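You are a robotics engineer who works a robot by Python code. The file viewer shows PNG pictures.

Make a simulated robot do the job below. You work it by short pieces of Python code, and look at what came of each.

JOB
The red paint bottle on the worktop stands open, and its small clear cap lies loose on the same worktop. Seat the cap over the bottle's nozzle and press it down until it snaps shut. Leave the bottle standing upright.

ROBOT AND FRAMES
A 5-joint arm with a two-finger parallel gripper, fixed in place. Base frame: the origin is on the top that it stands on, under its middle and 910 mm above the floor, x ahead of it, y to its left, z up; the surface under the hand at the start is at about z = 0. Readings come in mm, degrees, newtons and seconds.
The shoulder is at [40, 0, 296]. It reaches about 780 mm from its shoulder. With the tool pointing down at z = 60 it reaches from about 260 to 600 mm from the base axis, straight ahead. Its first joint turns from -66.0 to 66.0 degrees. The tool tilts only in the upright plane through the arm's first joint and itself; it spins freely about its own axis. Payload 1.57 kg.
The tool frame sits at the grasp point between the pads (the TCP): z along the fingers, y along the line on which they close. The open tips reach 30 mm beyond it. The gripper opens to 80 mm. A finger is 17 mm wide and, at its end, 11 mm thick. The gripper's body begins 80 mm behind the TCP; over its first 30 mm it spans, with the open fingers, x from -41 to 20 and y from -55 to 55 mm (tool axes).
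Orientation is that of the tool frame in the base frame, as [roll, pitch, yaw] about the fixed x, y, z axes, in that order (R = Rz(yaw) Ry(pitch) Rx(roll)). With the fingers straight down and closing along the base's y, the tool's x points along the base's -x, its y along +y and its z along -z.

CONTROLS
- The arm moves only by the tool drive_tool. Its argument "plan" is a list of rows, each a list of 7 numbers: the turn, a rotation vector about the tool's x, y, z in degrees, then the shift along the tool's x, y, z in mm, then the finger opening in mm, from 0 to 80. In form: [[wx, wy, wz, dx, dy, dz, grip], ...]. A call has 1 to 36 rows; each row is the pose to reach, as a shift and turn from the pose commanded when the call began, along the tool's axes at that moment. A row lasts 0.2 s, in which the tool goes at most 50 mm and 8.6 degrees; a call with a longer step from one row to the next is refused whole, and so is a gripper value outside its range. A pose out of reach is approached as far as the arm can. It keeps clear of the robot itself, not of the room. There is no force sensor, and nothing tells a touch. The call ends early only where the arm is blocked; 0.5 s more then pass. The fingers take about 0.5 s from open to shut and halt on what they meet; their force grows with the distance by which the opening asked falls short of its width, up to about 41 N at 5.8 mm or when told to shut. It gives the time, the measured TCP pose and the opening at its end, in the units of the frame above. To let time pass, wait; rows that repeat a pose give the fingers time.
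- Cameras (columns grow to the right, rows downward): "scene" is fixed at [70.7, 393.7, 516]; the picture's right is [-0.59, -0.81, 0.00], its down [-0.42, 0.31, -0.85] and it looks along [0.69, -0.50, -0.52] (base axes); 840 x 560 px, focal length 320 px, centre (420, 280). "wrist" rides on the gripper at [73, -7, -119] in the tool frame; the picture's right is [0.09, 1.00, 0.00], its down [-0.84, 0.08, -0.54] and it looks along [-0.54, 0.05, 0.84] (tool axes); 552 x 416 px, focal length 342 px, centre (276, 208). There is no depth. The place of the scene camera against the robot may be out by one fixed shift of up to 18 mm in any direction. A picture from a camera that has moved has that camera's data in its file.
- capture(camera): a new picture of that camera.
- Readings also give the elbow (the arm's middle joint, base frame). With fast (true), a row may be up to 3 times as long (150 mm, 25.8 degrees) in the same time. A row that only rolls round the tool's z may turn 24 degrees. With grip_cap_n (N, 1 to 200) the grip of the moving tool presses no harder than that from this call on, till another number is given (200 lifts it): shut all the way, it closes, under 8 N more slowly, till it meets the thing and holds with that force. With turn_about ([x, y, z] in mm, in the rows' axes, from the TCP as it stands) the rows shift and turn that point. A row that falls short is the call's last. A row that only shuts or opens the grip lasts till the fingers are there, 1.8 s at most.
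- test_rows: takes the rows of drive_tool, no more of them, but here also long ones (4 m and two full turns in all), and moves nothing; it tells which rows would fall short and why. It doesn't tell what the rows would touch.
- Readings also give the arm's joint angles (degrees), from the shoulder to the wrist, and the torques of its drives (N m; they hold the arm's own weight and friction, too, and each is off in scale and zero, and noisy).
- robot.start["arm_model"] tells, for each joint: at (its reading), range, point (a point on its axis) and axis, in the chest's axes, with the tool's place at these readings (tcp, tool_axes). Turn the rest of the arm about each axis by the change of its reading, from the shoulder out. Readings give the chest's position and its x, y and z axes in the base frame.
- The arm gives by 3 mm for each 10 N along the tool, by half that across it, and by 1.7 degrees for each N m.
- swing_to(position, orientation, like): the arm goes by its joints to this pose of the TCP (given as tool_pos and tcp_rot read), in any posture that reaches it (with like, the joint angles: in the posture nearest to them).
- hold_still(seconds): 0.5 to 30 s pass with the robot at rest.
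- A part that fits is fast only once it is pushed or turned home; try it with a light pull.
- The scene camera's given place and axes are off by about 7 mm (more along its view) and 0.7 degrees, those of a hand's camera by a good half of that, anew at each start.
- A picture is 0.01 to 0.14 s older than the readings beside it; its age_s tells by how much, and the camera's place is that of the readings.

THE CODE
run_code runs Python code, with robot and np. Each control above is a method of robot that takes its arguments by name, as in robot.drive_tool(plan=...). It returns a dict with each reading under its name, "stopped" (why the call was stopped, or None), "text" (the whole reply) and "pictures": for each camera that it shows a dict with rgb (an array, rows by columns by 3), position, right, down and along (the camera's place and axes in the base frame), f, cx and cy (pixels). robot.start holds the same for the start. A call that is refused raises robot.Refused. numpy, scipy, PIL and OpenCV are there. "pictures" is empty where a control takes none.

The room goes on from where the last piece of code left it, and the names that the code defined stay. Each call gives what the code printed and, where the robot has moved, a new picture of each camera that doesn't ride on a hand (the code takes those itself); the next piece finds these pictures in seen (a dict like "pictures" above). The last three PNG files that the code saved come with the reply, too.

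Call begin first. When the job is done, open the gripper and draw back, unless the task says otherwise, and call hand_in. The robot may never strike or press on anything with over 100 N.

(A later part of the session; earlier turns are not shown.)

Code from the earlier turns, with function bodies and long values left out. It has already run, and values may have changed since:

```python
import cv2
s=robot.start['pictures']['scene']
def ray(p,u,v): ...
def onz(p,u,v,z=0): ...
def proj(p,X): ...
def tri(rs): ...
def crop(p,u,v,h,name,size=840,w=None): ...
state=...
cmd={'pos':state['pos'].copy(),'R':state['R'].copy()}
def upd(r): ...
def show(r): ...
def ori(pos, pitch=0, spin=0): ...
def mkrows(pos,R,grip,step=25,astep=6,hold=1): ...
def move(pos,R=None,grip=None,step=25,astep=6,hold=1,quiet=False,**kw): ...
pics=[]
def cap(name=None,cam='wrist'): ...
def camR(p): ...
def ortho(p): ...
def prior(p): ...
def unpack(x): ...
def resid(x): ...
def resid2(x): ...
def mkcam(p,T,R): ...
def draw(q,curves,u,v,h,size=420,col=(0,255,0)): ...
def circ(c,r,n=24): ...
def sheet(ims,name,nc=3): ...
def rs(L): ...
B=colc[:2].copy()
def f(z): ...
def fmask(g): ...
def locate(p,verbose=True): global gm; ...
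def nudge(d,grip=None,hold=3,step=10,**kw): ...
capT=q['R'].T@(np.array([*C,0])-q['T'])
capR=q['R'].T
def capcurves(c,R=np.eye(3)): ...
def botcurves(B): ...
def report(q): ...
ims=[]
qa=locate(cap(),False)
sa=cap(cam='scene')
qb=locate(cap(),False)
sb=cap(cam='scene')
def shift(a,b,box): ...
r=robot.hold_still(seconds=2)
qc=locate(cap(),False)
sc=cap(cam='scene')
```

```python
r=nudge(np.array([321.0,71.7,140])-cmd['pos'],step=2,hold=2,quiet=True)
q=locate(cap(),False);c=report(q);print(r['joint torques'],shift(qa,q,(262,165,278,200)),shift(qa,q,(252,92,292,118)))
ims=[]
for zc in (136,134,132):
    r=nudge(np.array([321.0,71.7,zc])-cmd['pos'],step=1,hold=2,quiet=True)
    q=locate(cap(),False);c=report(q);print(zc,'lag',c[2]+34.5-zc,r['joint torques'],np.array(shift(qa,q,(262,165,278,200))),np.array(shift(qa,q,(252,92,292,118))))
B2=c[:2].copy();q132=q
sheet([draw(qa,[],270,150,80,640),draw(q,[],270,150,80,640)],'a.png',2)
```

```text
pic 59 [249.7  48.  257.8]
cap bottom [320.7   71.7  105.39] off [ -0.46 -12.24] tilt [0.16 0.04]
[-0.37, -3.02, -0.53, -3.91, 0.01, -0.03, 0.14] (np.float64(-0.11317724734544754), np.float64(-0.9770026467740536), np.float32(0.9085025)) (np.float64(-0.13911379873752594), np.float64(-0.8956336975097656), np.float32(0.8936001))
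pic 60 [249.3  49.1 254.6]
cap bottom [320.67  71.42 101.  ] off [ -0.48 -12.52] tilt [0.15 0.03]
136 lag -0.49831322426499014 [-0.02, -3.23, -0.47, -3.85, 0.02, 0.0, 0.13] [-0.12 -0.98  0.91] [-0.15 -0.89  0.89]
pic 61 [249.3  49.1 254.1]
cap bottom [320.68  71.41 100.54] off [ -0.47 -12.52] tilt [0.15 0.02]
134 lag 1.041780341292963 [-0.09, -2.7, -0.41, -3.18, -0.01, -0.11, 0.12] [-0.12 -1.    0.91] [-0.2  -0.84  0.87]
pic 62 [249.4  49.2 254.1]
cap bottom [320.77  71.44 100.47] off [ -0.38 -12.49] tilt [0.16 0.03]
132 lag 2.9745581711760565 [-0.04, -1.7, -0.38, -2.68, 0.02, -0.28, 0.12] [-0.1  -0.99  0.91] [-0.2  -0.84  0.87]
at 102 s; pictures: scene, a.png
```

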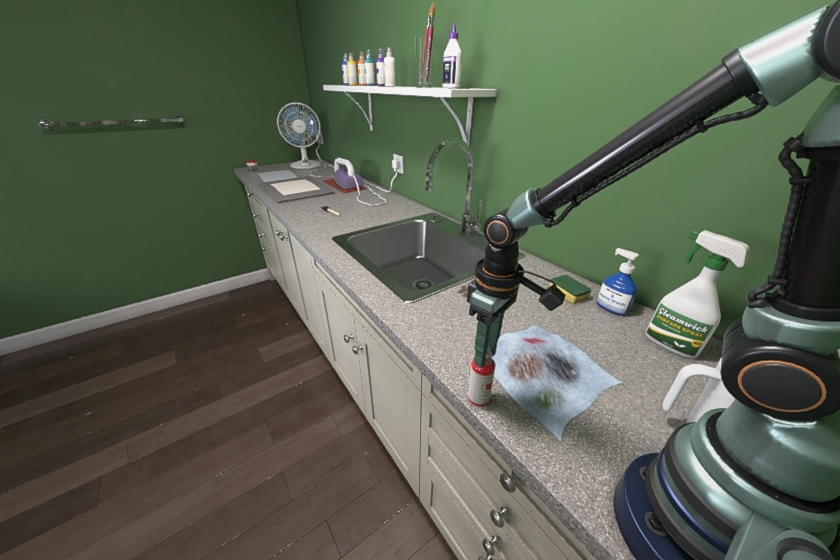

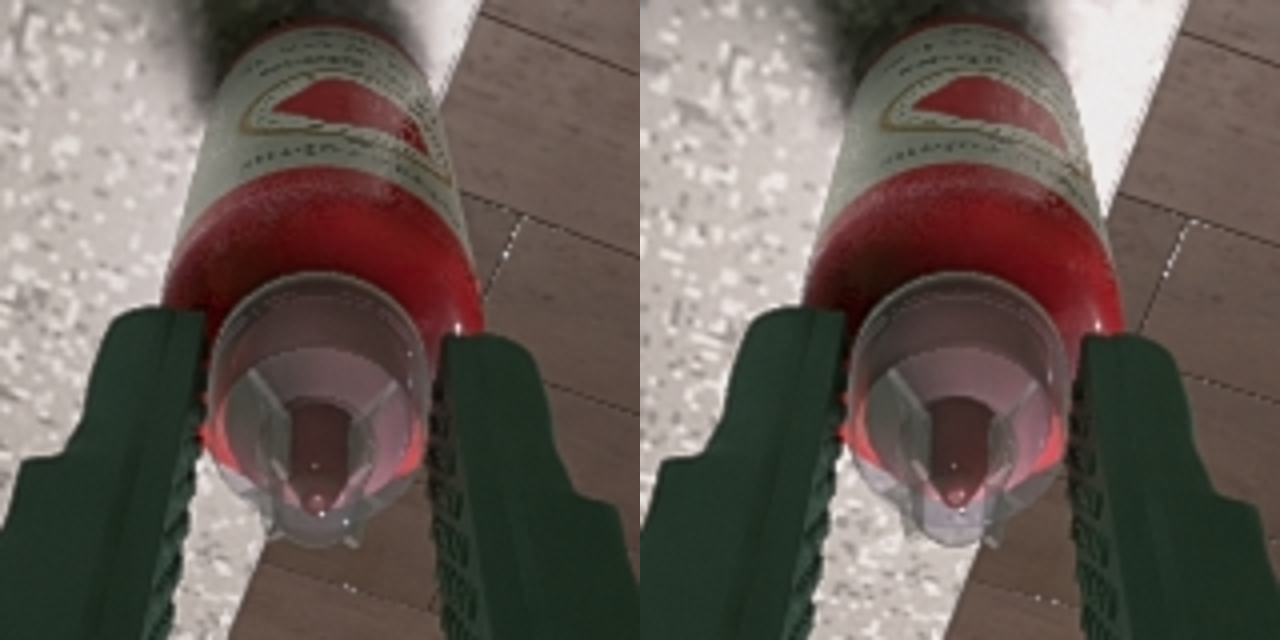

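```python
r=nudge([0,0,0],grip=0,hold=3,grip_cap_n=40,quiet=True)
for zc in (130,128,126,124,122,120):
    r=nudge(np.array([320.8,71.7,zc])-cmd['pos'],step=2,hold=2,quiet=True)
    q=locate(cap(),False);c=q['T']+q['R']@capT
    print(zc,c,'lag %.1f'%(c[2]+34.5-zc),r['joint torques'],np.array(shift(qa,q,(262,165,278,200))),np.array(shift(qa,q,(252,92,292,118))),'rim',np.array(shift(qa,q,(255,134,285,146))))
    if np.linalg.norm(c[:2]-B2)>2 or r['stopped']: break
sheet([draw(q132,[],270,150,80,640),draw(q,[],270,150,80,640)],'a.png',2)
```

```text
pic 63 [249.8  49.3 254.1]
130 [321.12  71.53 100.43] lag 4.9 [0.01, -0.73, -0.48, -1.86, -0.01, -0.6, 0.13] [-0.08 -0.96  0.92] [-0.15 -0.92  0.9 ] rim [ 0.05 -0.02  0.99]
pic 64 [251.8  48.8 252.7]
128 [321.12  71.27 100.43] lag 6.9 [0.52, 0.7, -0.5, -0.19, 0.01, -0.8, 0.11] [-0.17 -0.94  0.91] [-0.05 -0.9   0.89] rim [ 0.05 -0.02  0.98]
pic 65 [251.8  48.6 252.7]
126 [321.15  71.21 100.36] lag 8.9 [0.56, 1.96, -0.57, 0.55, 0.0, -0.99, 0.13] [-0.16 -0.95  0.91] [-0.06 -0.91  0.89] rim [ 0.03 -0.02  0.98]
pic 66 [250.4  46.9 252.2]
124 [321.11  71.43 100.11] lag 10.6 [-0.12, 2.8, -0.57, 1.57, 0.01, -1.08, 0.12] [-0.06 -0.92  0.92] [-0.16 -0.88  0.89] rim [ 0.04 -0.02  0.99]
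pic 67 [250.8  48.  251.7]
122 [322.24  71.78  99.88] lag 12.4 [-0.02, 3.61, -0.47, 2.62, -0.01, -1.17, 0.13] [-0.15 -0.08  0.91] [ 0.12 -1.44  0.8 ] rim [0.11 0.07 0.96]
pic 68 [251.   48.8 251.5]
120 [322.47  71.84  98.86] lag 13.4 [-0.18, 4.19, -0.5, 2.55, 0.03, -1.19, 0.15] [-0.15  0.8   0.91] [ 0.03 -1.1   0.87] rim [-0.2   0.64  0.88]
at 107 s; pictures: scene, a.png
```

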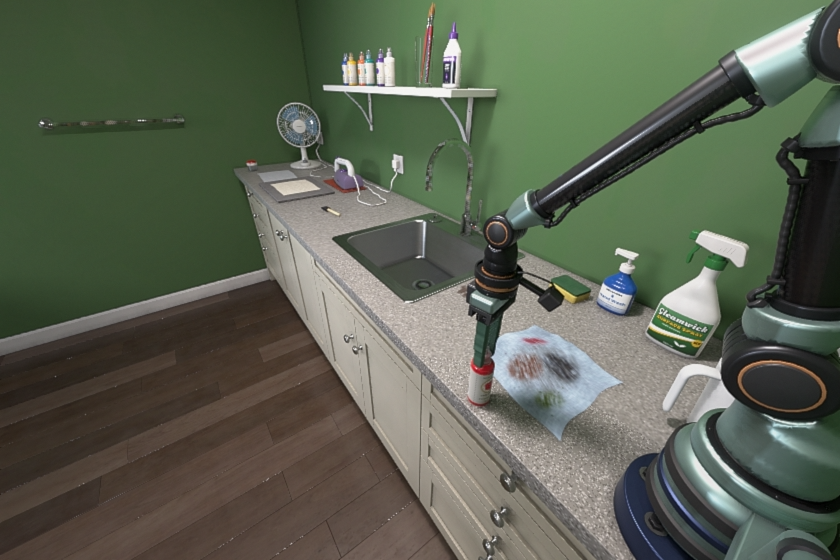

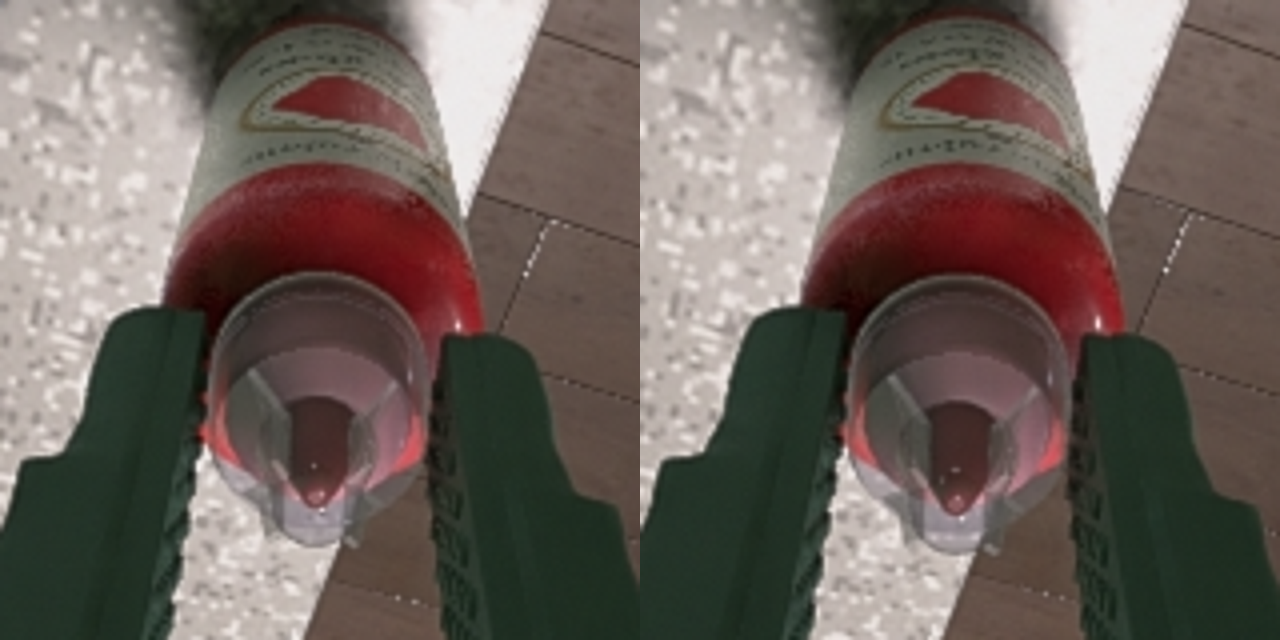

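```python
r=nudge(np.array([320.8,71.7,132.0])-cmd['pos'],step=3,hold=3,quiet=True)
q=locate(cap(),False);c=q['T']+q['R']@capT
print(c,r['joint torques'],np.array(shift(qa,q,(262,165,278,200))),np.array(shift(qa,q,(252,92,292,118))),'rim',np.array(shift(qa,q,(255,134,285,146))))
r=robot.drive_tool(plan=[[0,0,0,0,0,0,g] for g in (24,27,30,30,34,40,50,60,60,60)]);upd(r);state['grip']=60;show(r)
q=locate(cap());qrel=q
sheet([draw(q,[],270,150,80,800)],'a.png',1)
```

```text
pic 69 [249.9  49.2 251.4]
[322.02  71.82  98.89] [-0.19, -1.65, -0.48, -1.9, 0.0, 0.21, 0.13] [-0.15  0.66  0.9 ] [-0.03 -1.03  0.9 ] rim [-0.1   0.67  0.89]
{'time': 111.3, 'tool_pos': [319.9, 71.0, 130.0], 'tcp_rot': [180.0, 0.2, -167.3], 'grip_width': 59.8, 'joint angles': [-12.7, 8.3, 0.0, 127.9, 0.0, 43.6, -0.1], 'joint torques': [-0.09, -2.82, -0.51, -3.33, 0.0, -0.03, 0.12], 'stopped': None}
pic 70 [249.8  49.  249. ]
located [320.45  71.98 130.35] axis [  0.28   0.03 -57.3 ] n 162 res 0.021834004801434048 prior [320.22  71.59 130.09] cmd [320.8  71.7 132. ]
at 111 s; pictures: scene, a.png
```

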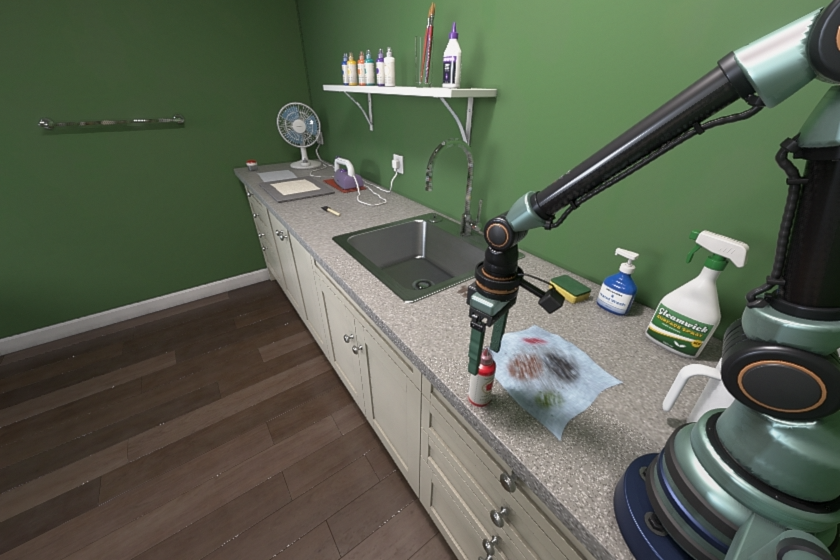

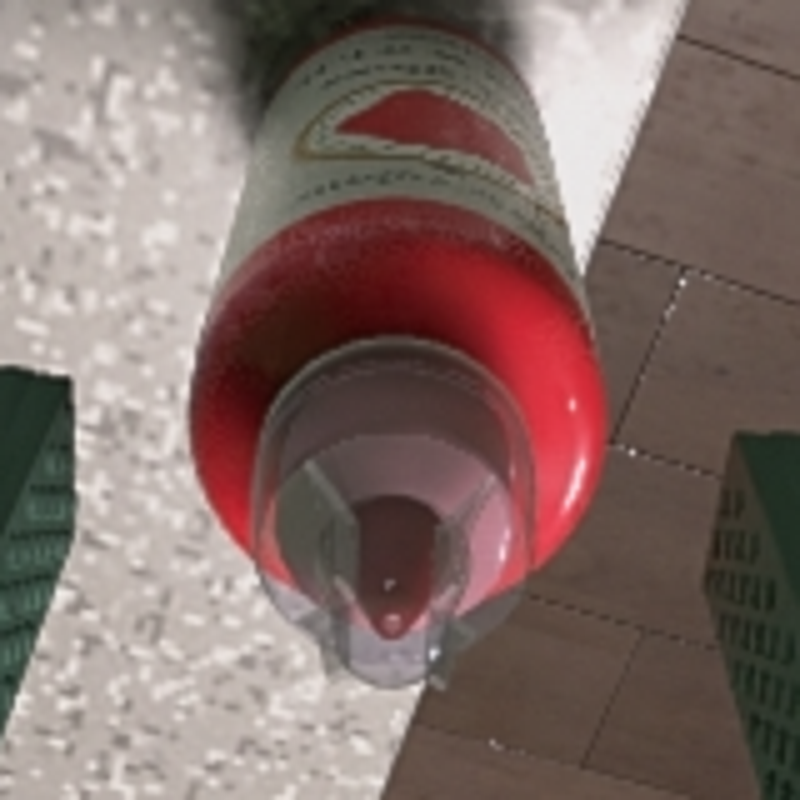

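```python
r=nudge([0,0,75],step=10,hold=1,quiet=True)
q=locate(cap());qtop=q
az=np.arctan2(71.5,320.7);er=np.array([np.cos(az),np.sin(az),0])
P=er*420+[0,0,210]
r=move(P,ori(P,0,0),grip=80,quiet=True)
r=move(P,ori(P,0,85),astep=8,quiet=True)
r=move(P,ori(P,0,168),astep=8,quiet=True)
P=er*400+[0,0,135]
t=robot.test_rows(plan=mkrows(P,ori(P,-40,168),80));print(t['text'])
if 'every row' in t['text']:
    P1=er*420+[0,0,180]
    r=move(P1,ori(P1,-40,168),astep=5,step=15)
    r=move(P,ori(P,-40,168),astep=5,step=10,hold=3)
    p=cap('a.png');q=mkcam(p,*prior(p))
    sheet([draw(q,[],*proj(q,[320.7,71.5,108]),55,880)],'b.png',1)
```

```text
pic 71 [250.1  48.7 325.7]
located [320.15  71.87 207.19] axis [  0.32   0.05 -57.3 ] n 123 res 0.016268908533106696 prior [320.1   72.29 207.26] cmd [320.8  71.7 207. ]
every row is in reach
{'time': 121.8, 'tool_pos': [410.0, 91.6, 180.9], 'tcp_rot': [-170.1, 38.7, 27.9], 'grip_width': 79.7, 'joint angles': [-12.5, 54.6, 0.0, 55.2, 0.0, 110.0, 168.0], 'joint torques': [0.42, -6.08, -0.41, -3.82, -0.01, 0.52, 0.15], 'stopped': None}
{'time': 123.4, 'tool_pos': [387.6, 86.7, 137.0], 'tcp_rot': [-170.4, 38.6, 27.9], 'grip_width': 79.7, 'joint angles': [-12.6, 53.3, 0.0, 66.5, 0.0, 99.8, 168.1], 'joint torques': [-0.15, -6.02, -0.43, -3.26, 0.02, 0.42, 0.12], 'stopped': None}
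pic 72 [510.8 137.  181.2]
at 123 s; pictures: scene, a.png, b.png
```

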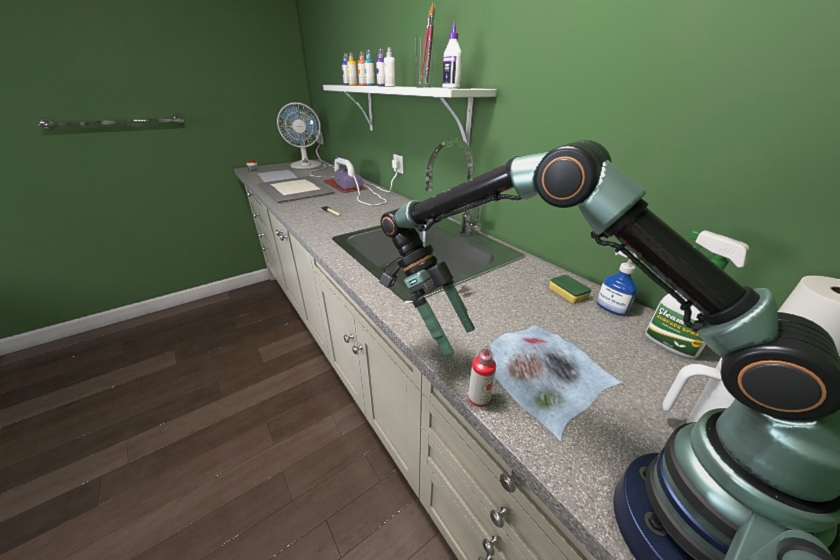

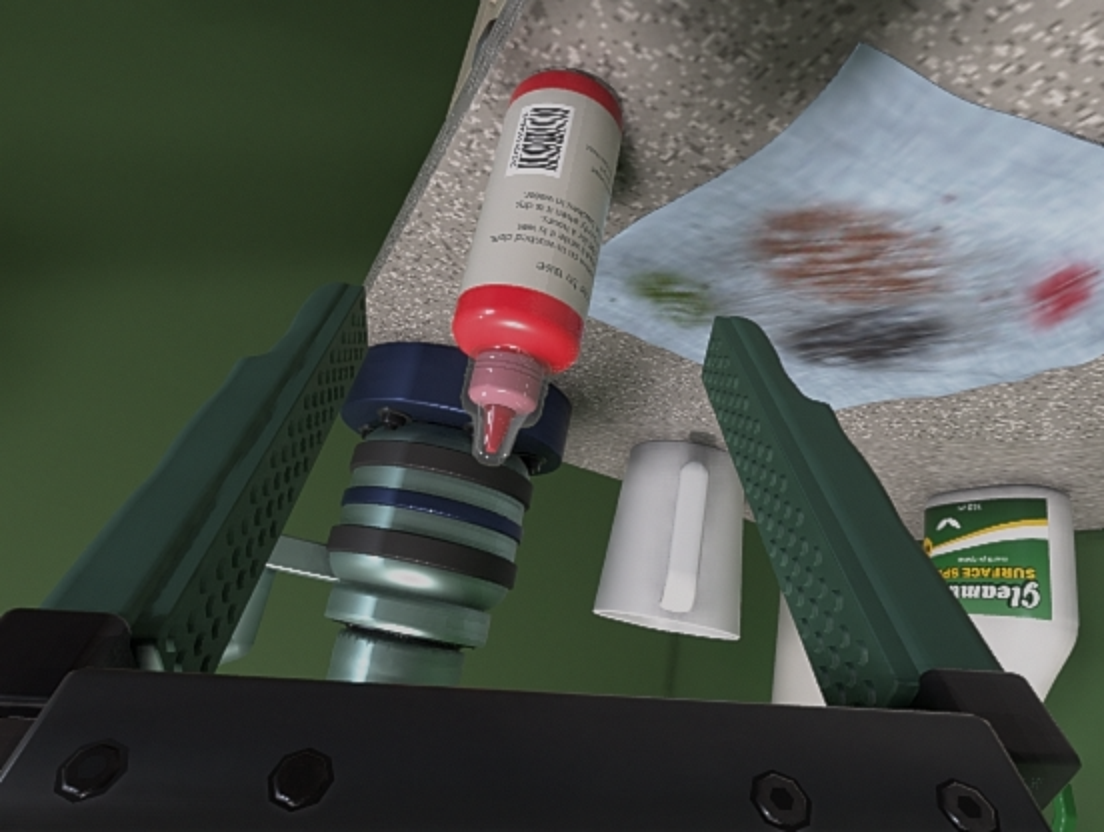

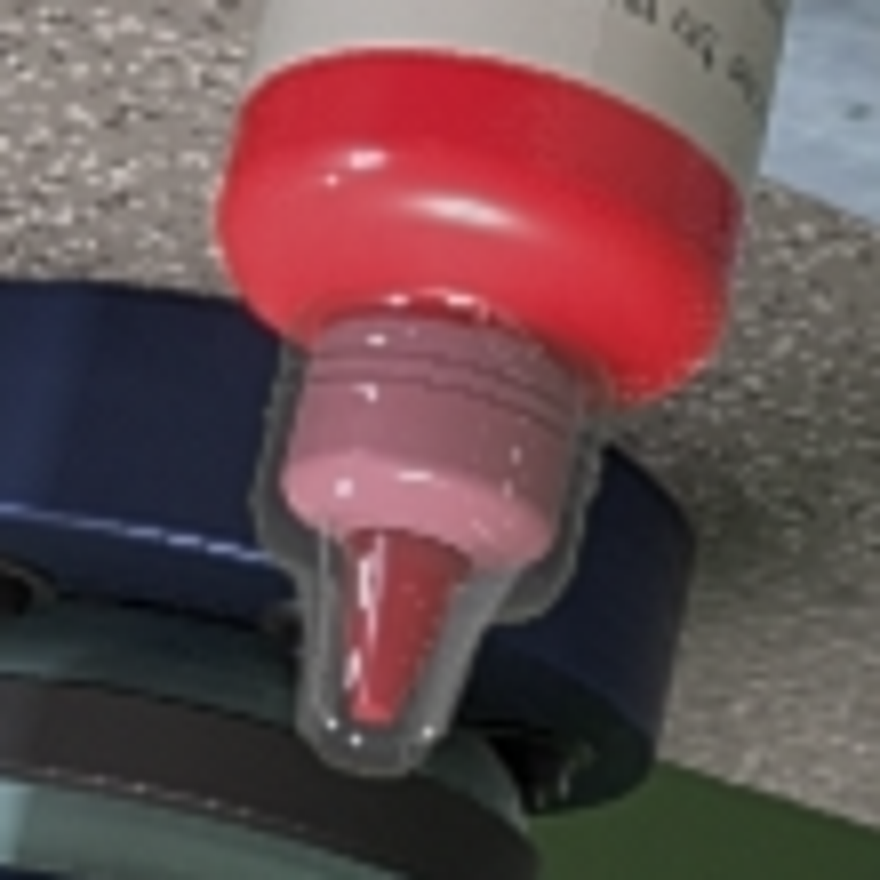

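```python
qside=locate(pics[72])
P1=er*420+[0,0,210]
r=move(P1,ori(P1,-40,168),step=15,quiet=True)
r=move(P1,ori(P1,0,168),astep=5,quiet=True)
r=move(P1,ori(P1,0,85),astep=8,quiet=True)
r=move(P1,ori(P1,0,0),astep=8,quiet=True)
P=np.array([320.8,71.5,200])
r=move(P,ori(P,-.25,0),step=20,hold=2)
q=locate(cap())
B2=np.array([320.7,71.45])
cv=capcurves(np.array([*B2,100.5]))+botcurves(B2)
sheet([draw(k,cv,*proj(k,[*B2,112]),h,560) for k,h in ((qside,45),(qrel,55),(q,40))],'a.png',3)
```

```text
located [387.81  85.4  135.74] axis [-35.62  -7.72 -44.22] n 55 res 0.06352305192906726 prior [388.02  86.85 135.72] cmd [390.41  87.04 135.  ]
{'time': 133.9, 'tool_pos': [319.9, 71.7, 198.4], 'tcp_rot': [-180.0, 0.0, -167.2], 'grip_width': 79.7, 'joint angles': [-12.4, -1.0, 0.0, 123.0, 0.0, 58.1, -0.4], 'joint torques': [0.34, -2.31, -0.55, -4.29, 0.01, 0.06, 0.09], 'stopped': None}
pic 73 [249.9  48.8 317.3]
located [320.5   70.82 198.48] axis [ -0.03  -0.06 -57.3 ] n 183 res 0.016777901404367412 prior [320.02  71.84 198.29] cmd [320.8  71.5 200. ]
at 134 s; pictures: scene, a.png
```

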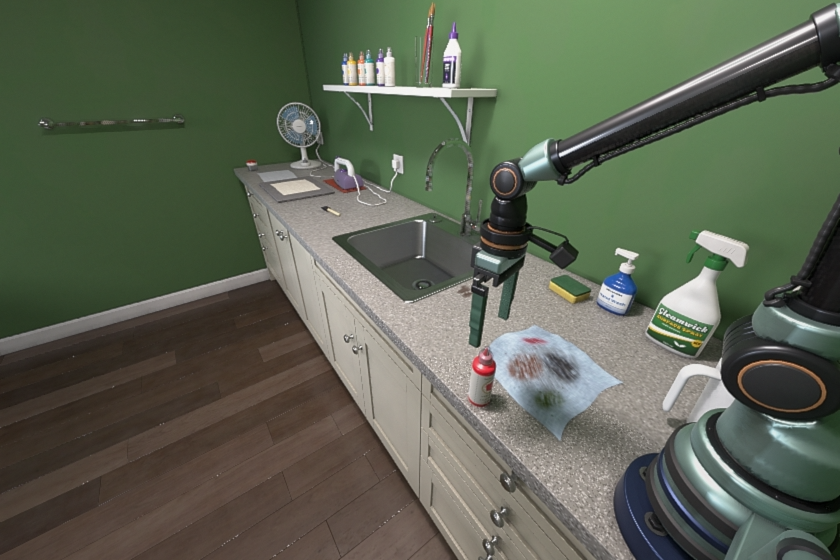

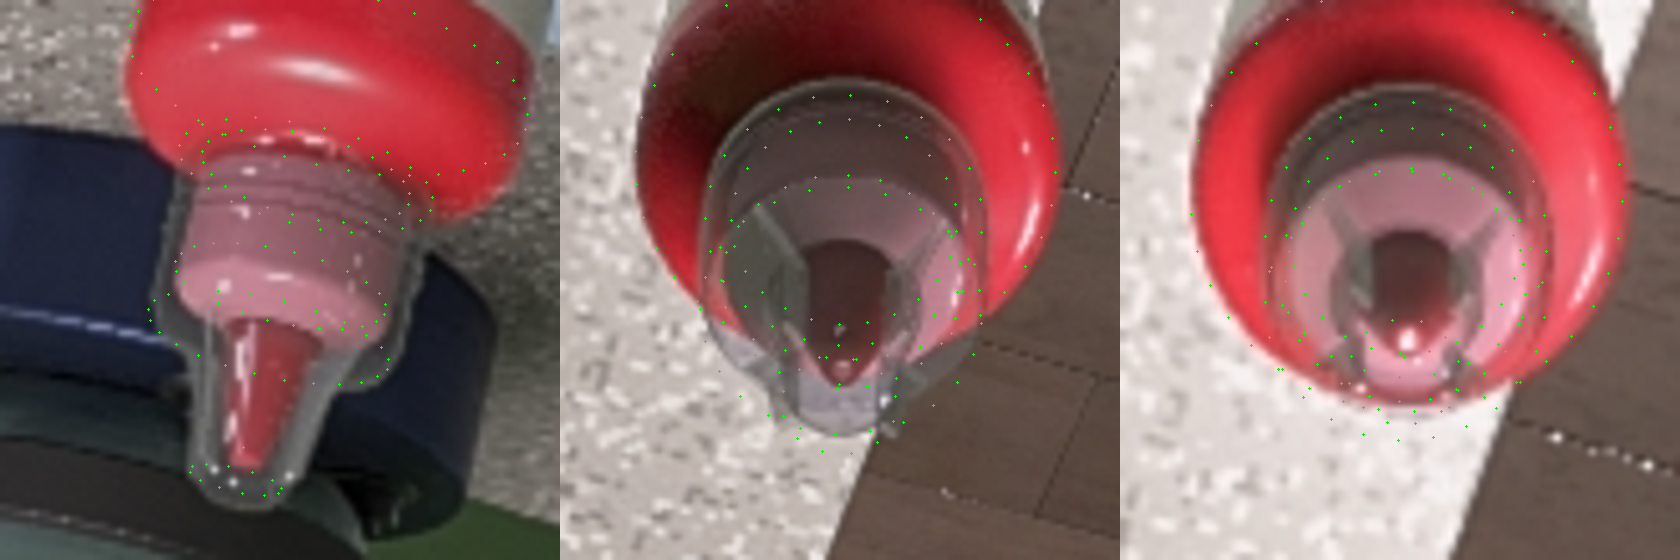

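```python
def px(k,h,t,size=560,X=[*B2,112]): return proj(k,X).astype(int)-h+np.array(t)/(size/2/h)
t1=onz(qrel,*px(qrel,55,(283,367)),129.2);t2=onz(q,*px(q,40,(287,341)),129.2);print(t1,t2)
B3=0.5*(t1+t2)[:2]
qbefore=q
r=nudge([0,0,0],grip=0,hold=4,grip_cap_n=30)
r=nudge(np.array([*(B3+[0.2,0.2]),170])-cmd['pos'],step=8,hold=2,quiet=True)
q=locate(cap());print(r['joint torques'])
sheet([draw(q,capcurves(np.array([*B3,100.5]))+botcurves(B3),270,150,80,800)],'a.png',1)
crop(seen['scene'],482,365,45,'c.png')
```

```text
[319.06  71.21 129.2 ] [319.26  71.21 129.2 ]
{'time': 137.2, 'tool_pos': [320.0, 71.6, 198.4], 'tcp_rot': [-180.0, 0.0, -167.2], 'grip_width': 0.1, 'joint angles': [-12.4, -1.0, 0.0, 123.0, 0.0, 58.1, -0.4], 'joint torques': [-0.12, -2.39, -0.54, -3.91, 0.02, -0.03, 0.12], 'stopped': None}
pic 74 [249.2  46.8 287.2]
located [319.41  70.42 168.64] axis [ -0.08  -0.04 -57.3 ] n 201 res 0.0113811520456224 prior [318.6   69.55 168.74] cmd [319.36  71.41 170.  ]
[0.03, -2.96, -0.39, -3.8, 0.03, 0.03, 0.12]
c.png origin 437 320 scale 9.333333333333334
at 139 s; pictures: scene, a.png, c.png
```

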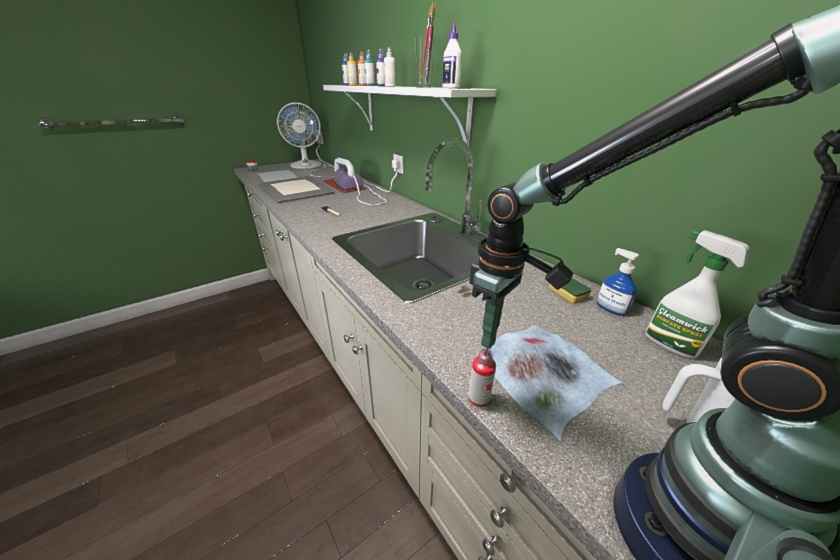

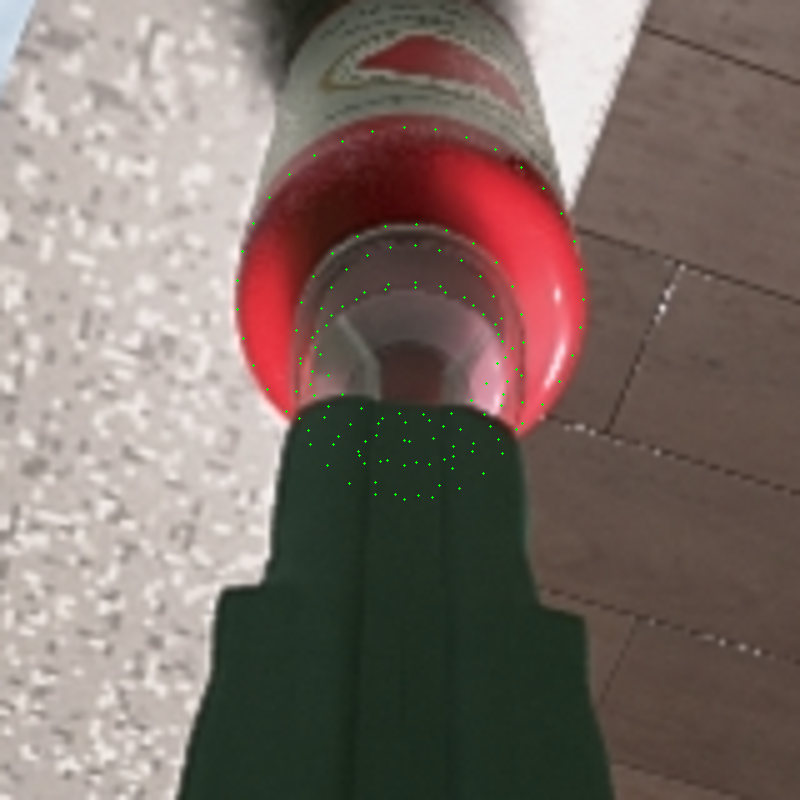

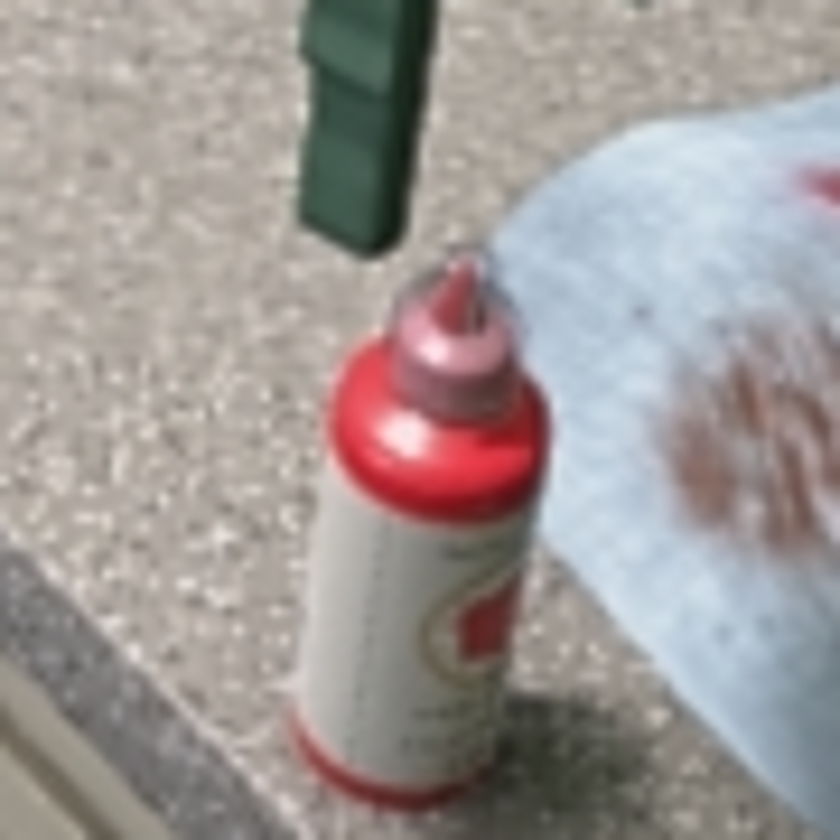

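```python
base=np.array([*(B3+[0.1,0.6]),0]);rad=0;q0=None
for zc in (166,163.5,161,158,155,152,149,146,143.5):
    r=nudge(base+er*rad+[0,0,zc]-cmd['pos'],step=2,hold=2,quiet=True)
    q=locate(cap(),False);tq=r['joint torques']
    if q0 is None and zc<=161: q0=q
    F=((tq[1]+2.95)+(tq[3]+3.8))/2/0.288
    s_=(np.array(shift(q0,q,(252,76,292,98))),np.array(shift(q0,q,(255,118,285,130)))) if q0 else ''
    print(zc,q['T'],'F %.1f'%F,'wrist',tq[5],'j1',tq[0],'rad %.1f'%rad,s_)
    if np.linalg.norm(q['T'][:2]-B3)>2.0 or r['stopped'] or F>36: break
    if F>3: rad+= -0.5+1.3*(tq[5]+0.02)
sheet([draw(q0,[],270,150,80,640),draw(q,[],270,150,80,640)],'a.png',2)
```

```text
pic 75 [247.6  48.4 284.2]
166 [318.72  71.09 164.85] F 0.5 wrist -0.04 j1 0.01 rad 0.0 
pic 76 [248.9  48.9 282.3]
163.5 [319.36  71.96 163.83] F 1.7 wrist -0.04 j1 -0.09 rad 0.0 
pic 77 [248.9  48.4 282.1]
161 [319.54  71.52 163.76] F 6.8 wrist -0.12 j1 0.26 rad 0.0 (array([0.  , 0.01, 1.  ]), array([0.02, 0.03, 1.  ]))
pic 78 [248.4  48.3 281.9]
158 [319.6   71.92 163.67] F 14.2 wrist -0.3 j1 0.06 rad -0.6 (array([-0.44, -0.59,  0.87]), array([-0.2 , -0.12,  0.9 ]))
pic 79 [248.7  49.3 282.4]
155 [319.56  71.95 163.7 ] F 20.4 wrist -0.32 j1 0.05 rad -1.5 (array([-0.43, -0.95,  0.94]), array([-0.35, -0.26,  0.84]))
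pic 80 [248.8  49.5 282.3]
152 [319.76  72.12 163.66] F 24.1 wrist -0.46 j1 -0.19 rad -2.4 (array([-0.36, -1.14,  0.9 ]), array([ 0.17, -0.58,  0.75]))
pic 81 [247.4  48.  280.3]
149 [319.51  72.11 163.39] F 30.7 wrist -0.34 j1 -0.09 rad -3.5 (array([-0.08, -1.41,  0.86]), array([ 0.18, -0.66,  0.79]))
STOPPED time: 145.8
tool_pos: [318.9, 70.5, 164.2]
tcp_rot: [180.0, 0.9, -167.1]
grip_width: 0.2
joint angles: [-12.7, 2.6, 0.0, 126.7, 0.0, 50.0, -0.2]
joint torques: [-0.22, -2.01, -0.44, -2.8, 0.01, -0.04, 0.13]
elbow: [73.7, 20.8, 551.3]
joints allow a turn about the tool's z of: [170.0, -170.0]
chest position: [-0.1, 0.5, 296.5]
chest axes: [[1.0, 0.0, 0.0], [0.0, 1.0, 0.0], [0.0, 0.0, 1.0]]
stopped in row 2: the arm was blocked; the commanded pose is now the measured one
pic 82 [247.4  47.8 280.7]
146 [320.07  71.97 164.2 ] F 3.4 wrist -0.04 j1 -0.22 rad -4.4 (array([ 1.14, -2.98,  0.94]), array([ 1.62, -2.17,  0.86]))
at 146 s; pictures: scene, a.png
```

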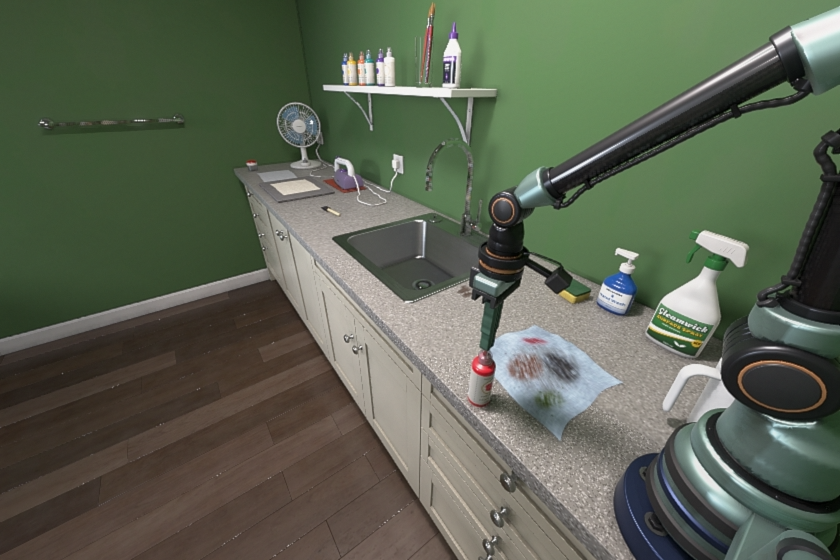

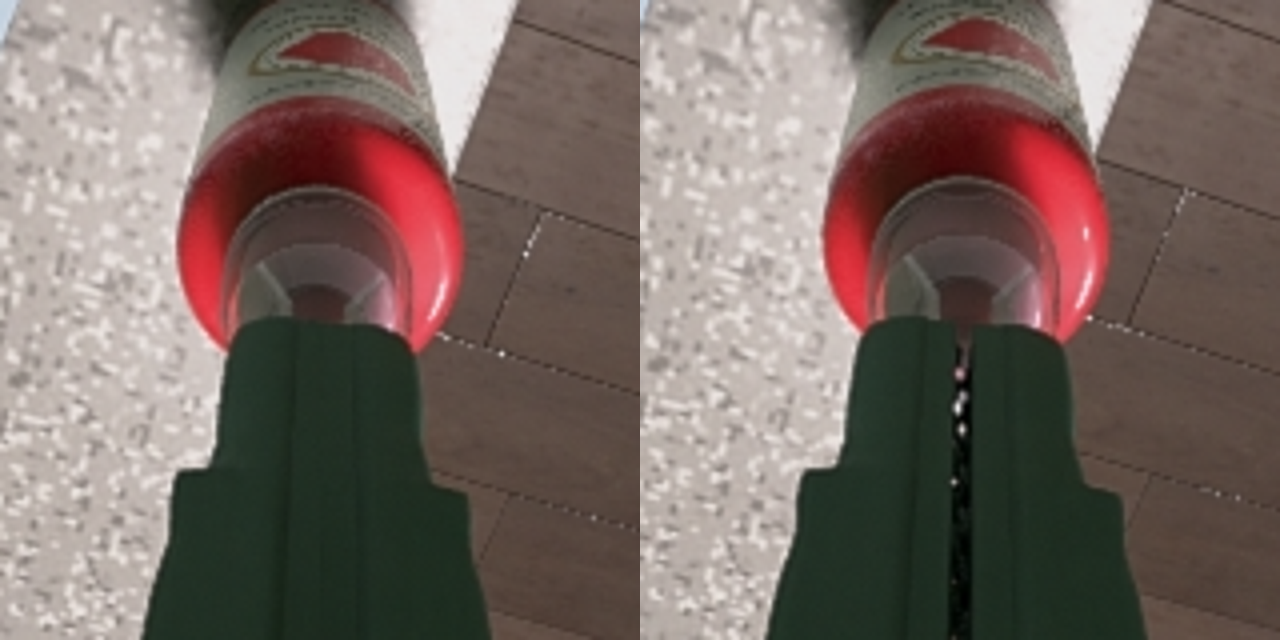

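```python
cmd['pos']=state['pos'].copy();cmd['R']=state['R'].copy()
r=nudge([0,0,8],step=4,hold=1,quiet=True)
r=nudge([0,0,27],step=10,hold=1,quiet=True)
r=nudge([0,0,0],grip=80,hold=4)
q=locate(cap())
cv=capcurves(np.array([*B3,100.5]))+botcurves(B3)
sheet([draw(k,cv,*proj(k,[*B3,112]),42,640) for k in (qbefore,q)],'a.png',2)
```

```text
{'time': 149.3, 'tool_pos': [318.6, 70.4, 197.4], 'tcp_rot': [-180.0, 0.8, -167.0], 'grip_width': 79.8, 'joint angles': [-12.6, -1.9, 0.0, 124.1, 0.0, 57.1, -0.3], 'joint torques': [-0.12, -2.44, -0.39, -3.93, -0.01, -0.05, 0.14], 'stopped': None}
pic 83 [247.4  48.7 317. ]
located [319.08  71.42 198.02] axis [  0.81   0.14 -57.29] n 179 res 0.014349104217274089 prior [318.89  71.38 198.15] cmd [318.9  70.5 199.2]
at 149 s; pictures: scene, a.png
```

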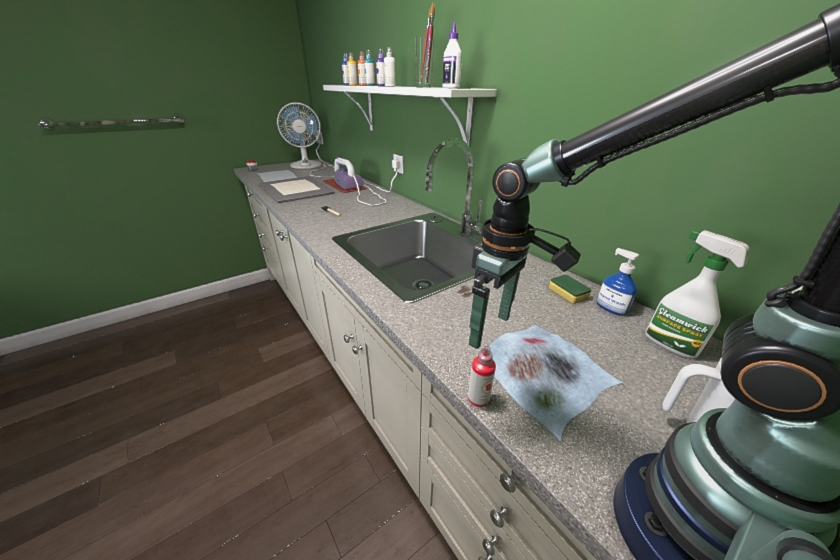

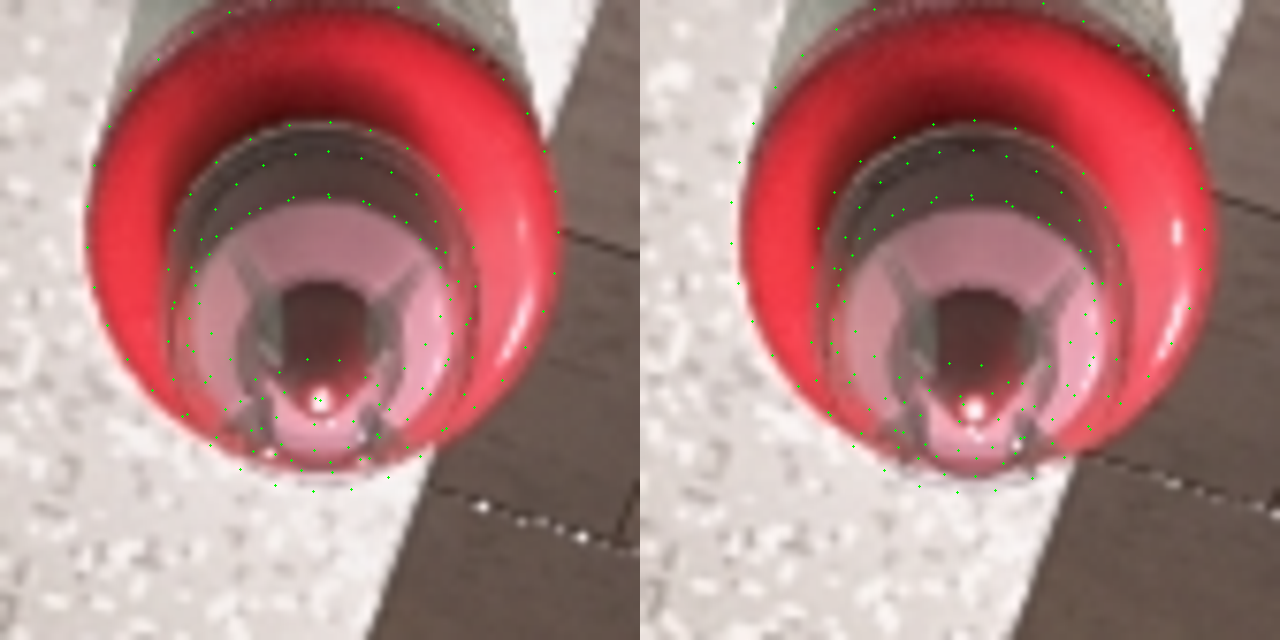

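```python
r=nudge([0,0,70],step=20,hold=0,quiet=True)
P=[420,0,290]
r=move(P,ori(P),step=25,hold=2)
r=robot.hold_still(seconds=2)
se=cap(cam='scene')
sheet([draw(k,[],560,350,130,700) for k in (s,se)],'a.png',2)
```

```text
{'time': 152.0, 'tool_pos': [420.9, 1.7, 287.5], 'tcp_rot': [-180.0, -0.5, -179.9], 'grip_width': 79.8, 'joint angles': [-0.2, 13.3, 0.0, 88.4, 0.0, 78.8, 0.0], 'joint torques': [-0.43, -4.33, -0.44, -4.16, 0.02, -0.09, 0.1], 'stopped': None}
pic 84 [ 70.6 393.7 516. ]
at 154 s; pictures: scene, a.png
```

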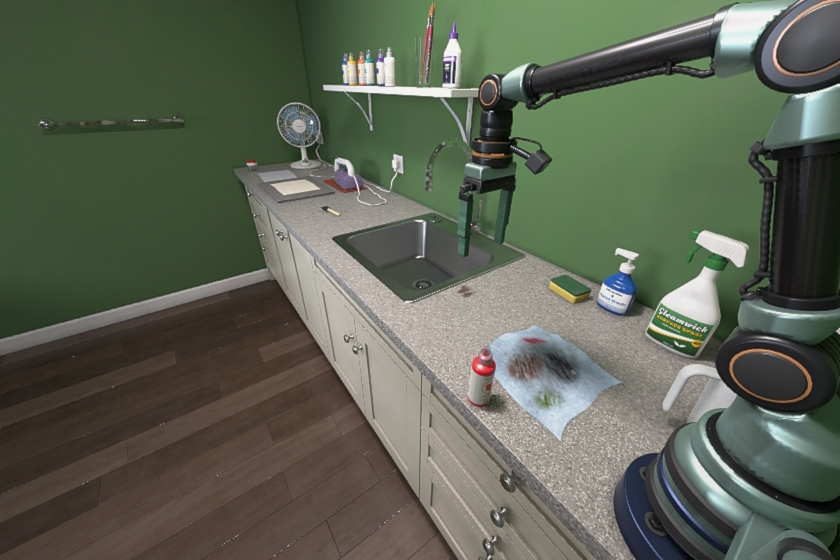

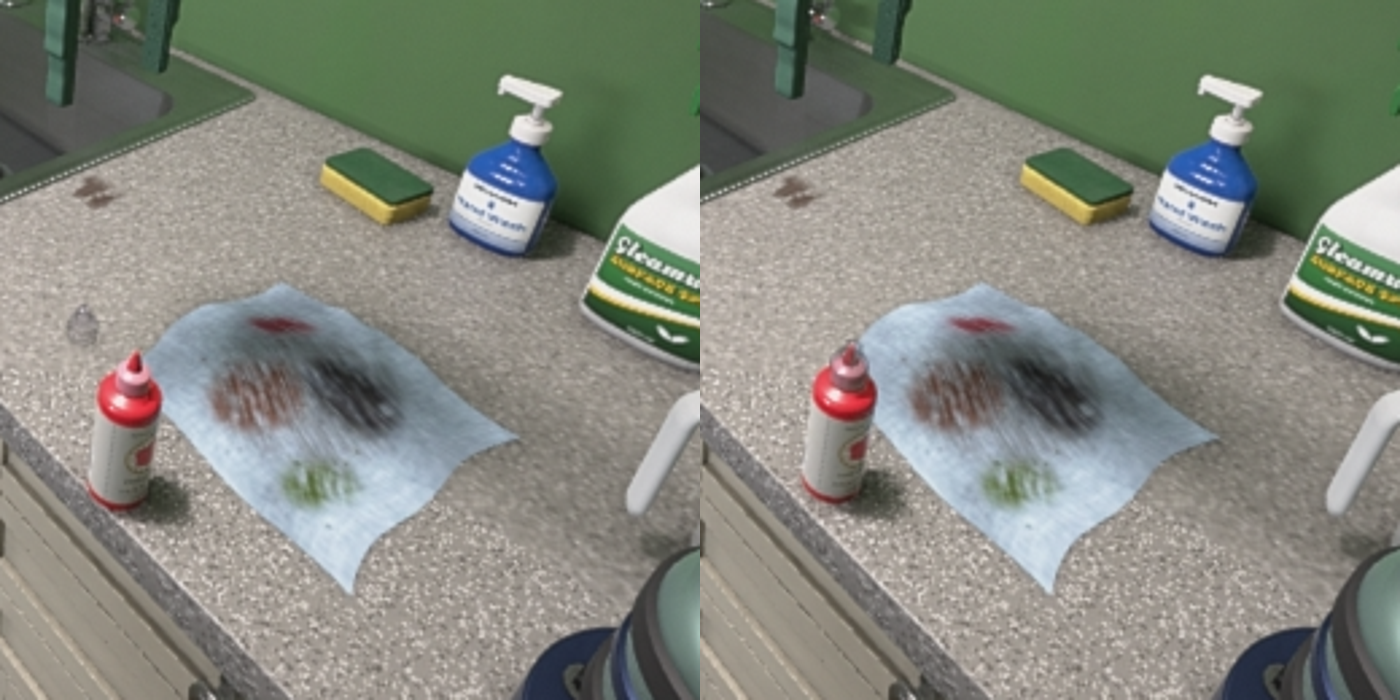

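Request:
hand_in()

```text
Handed in.
```

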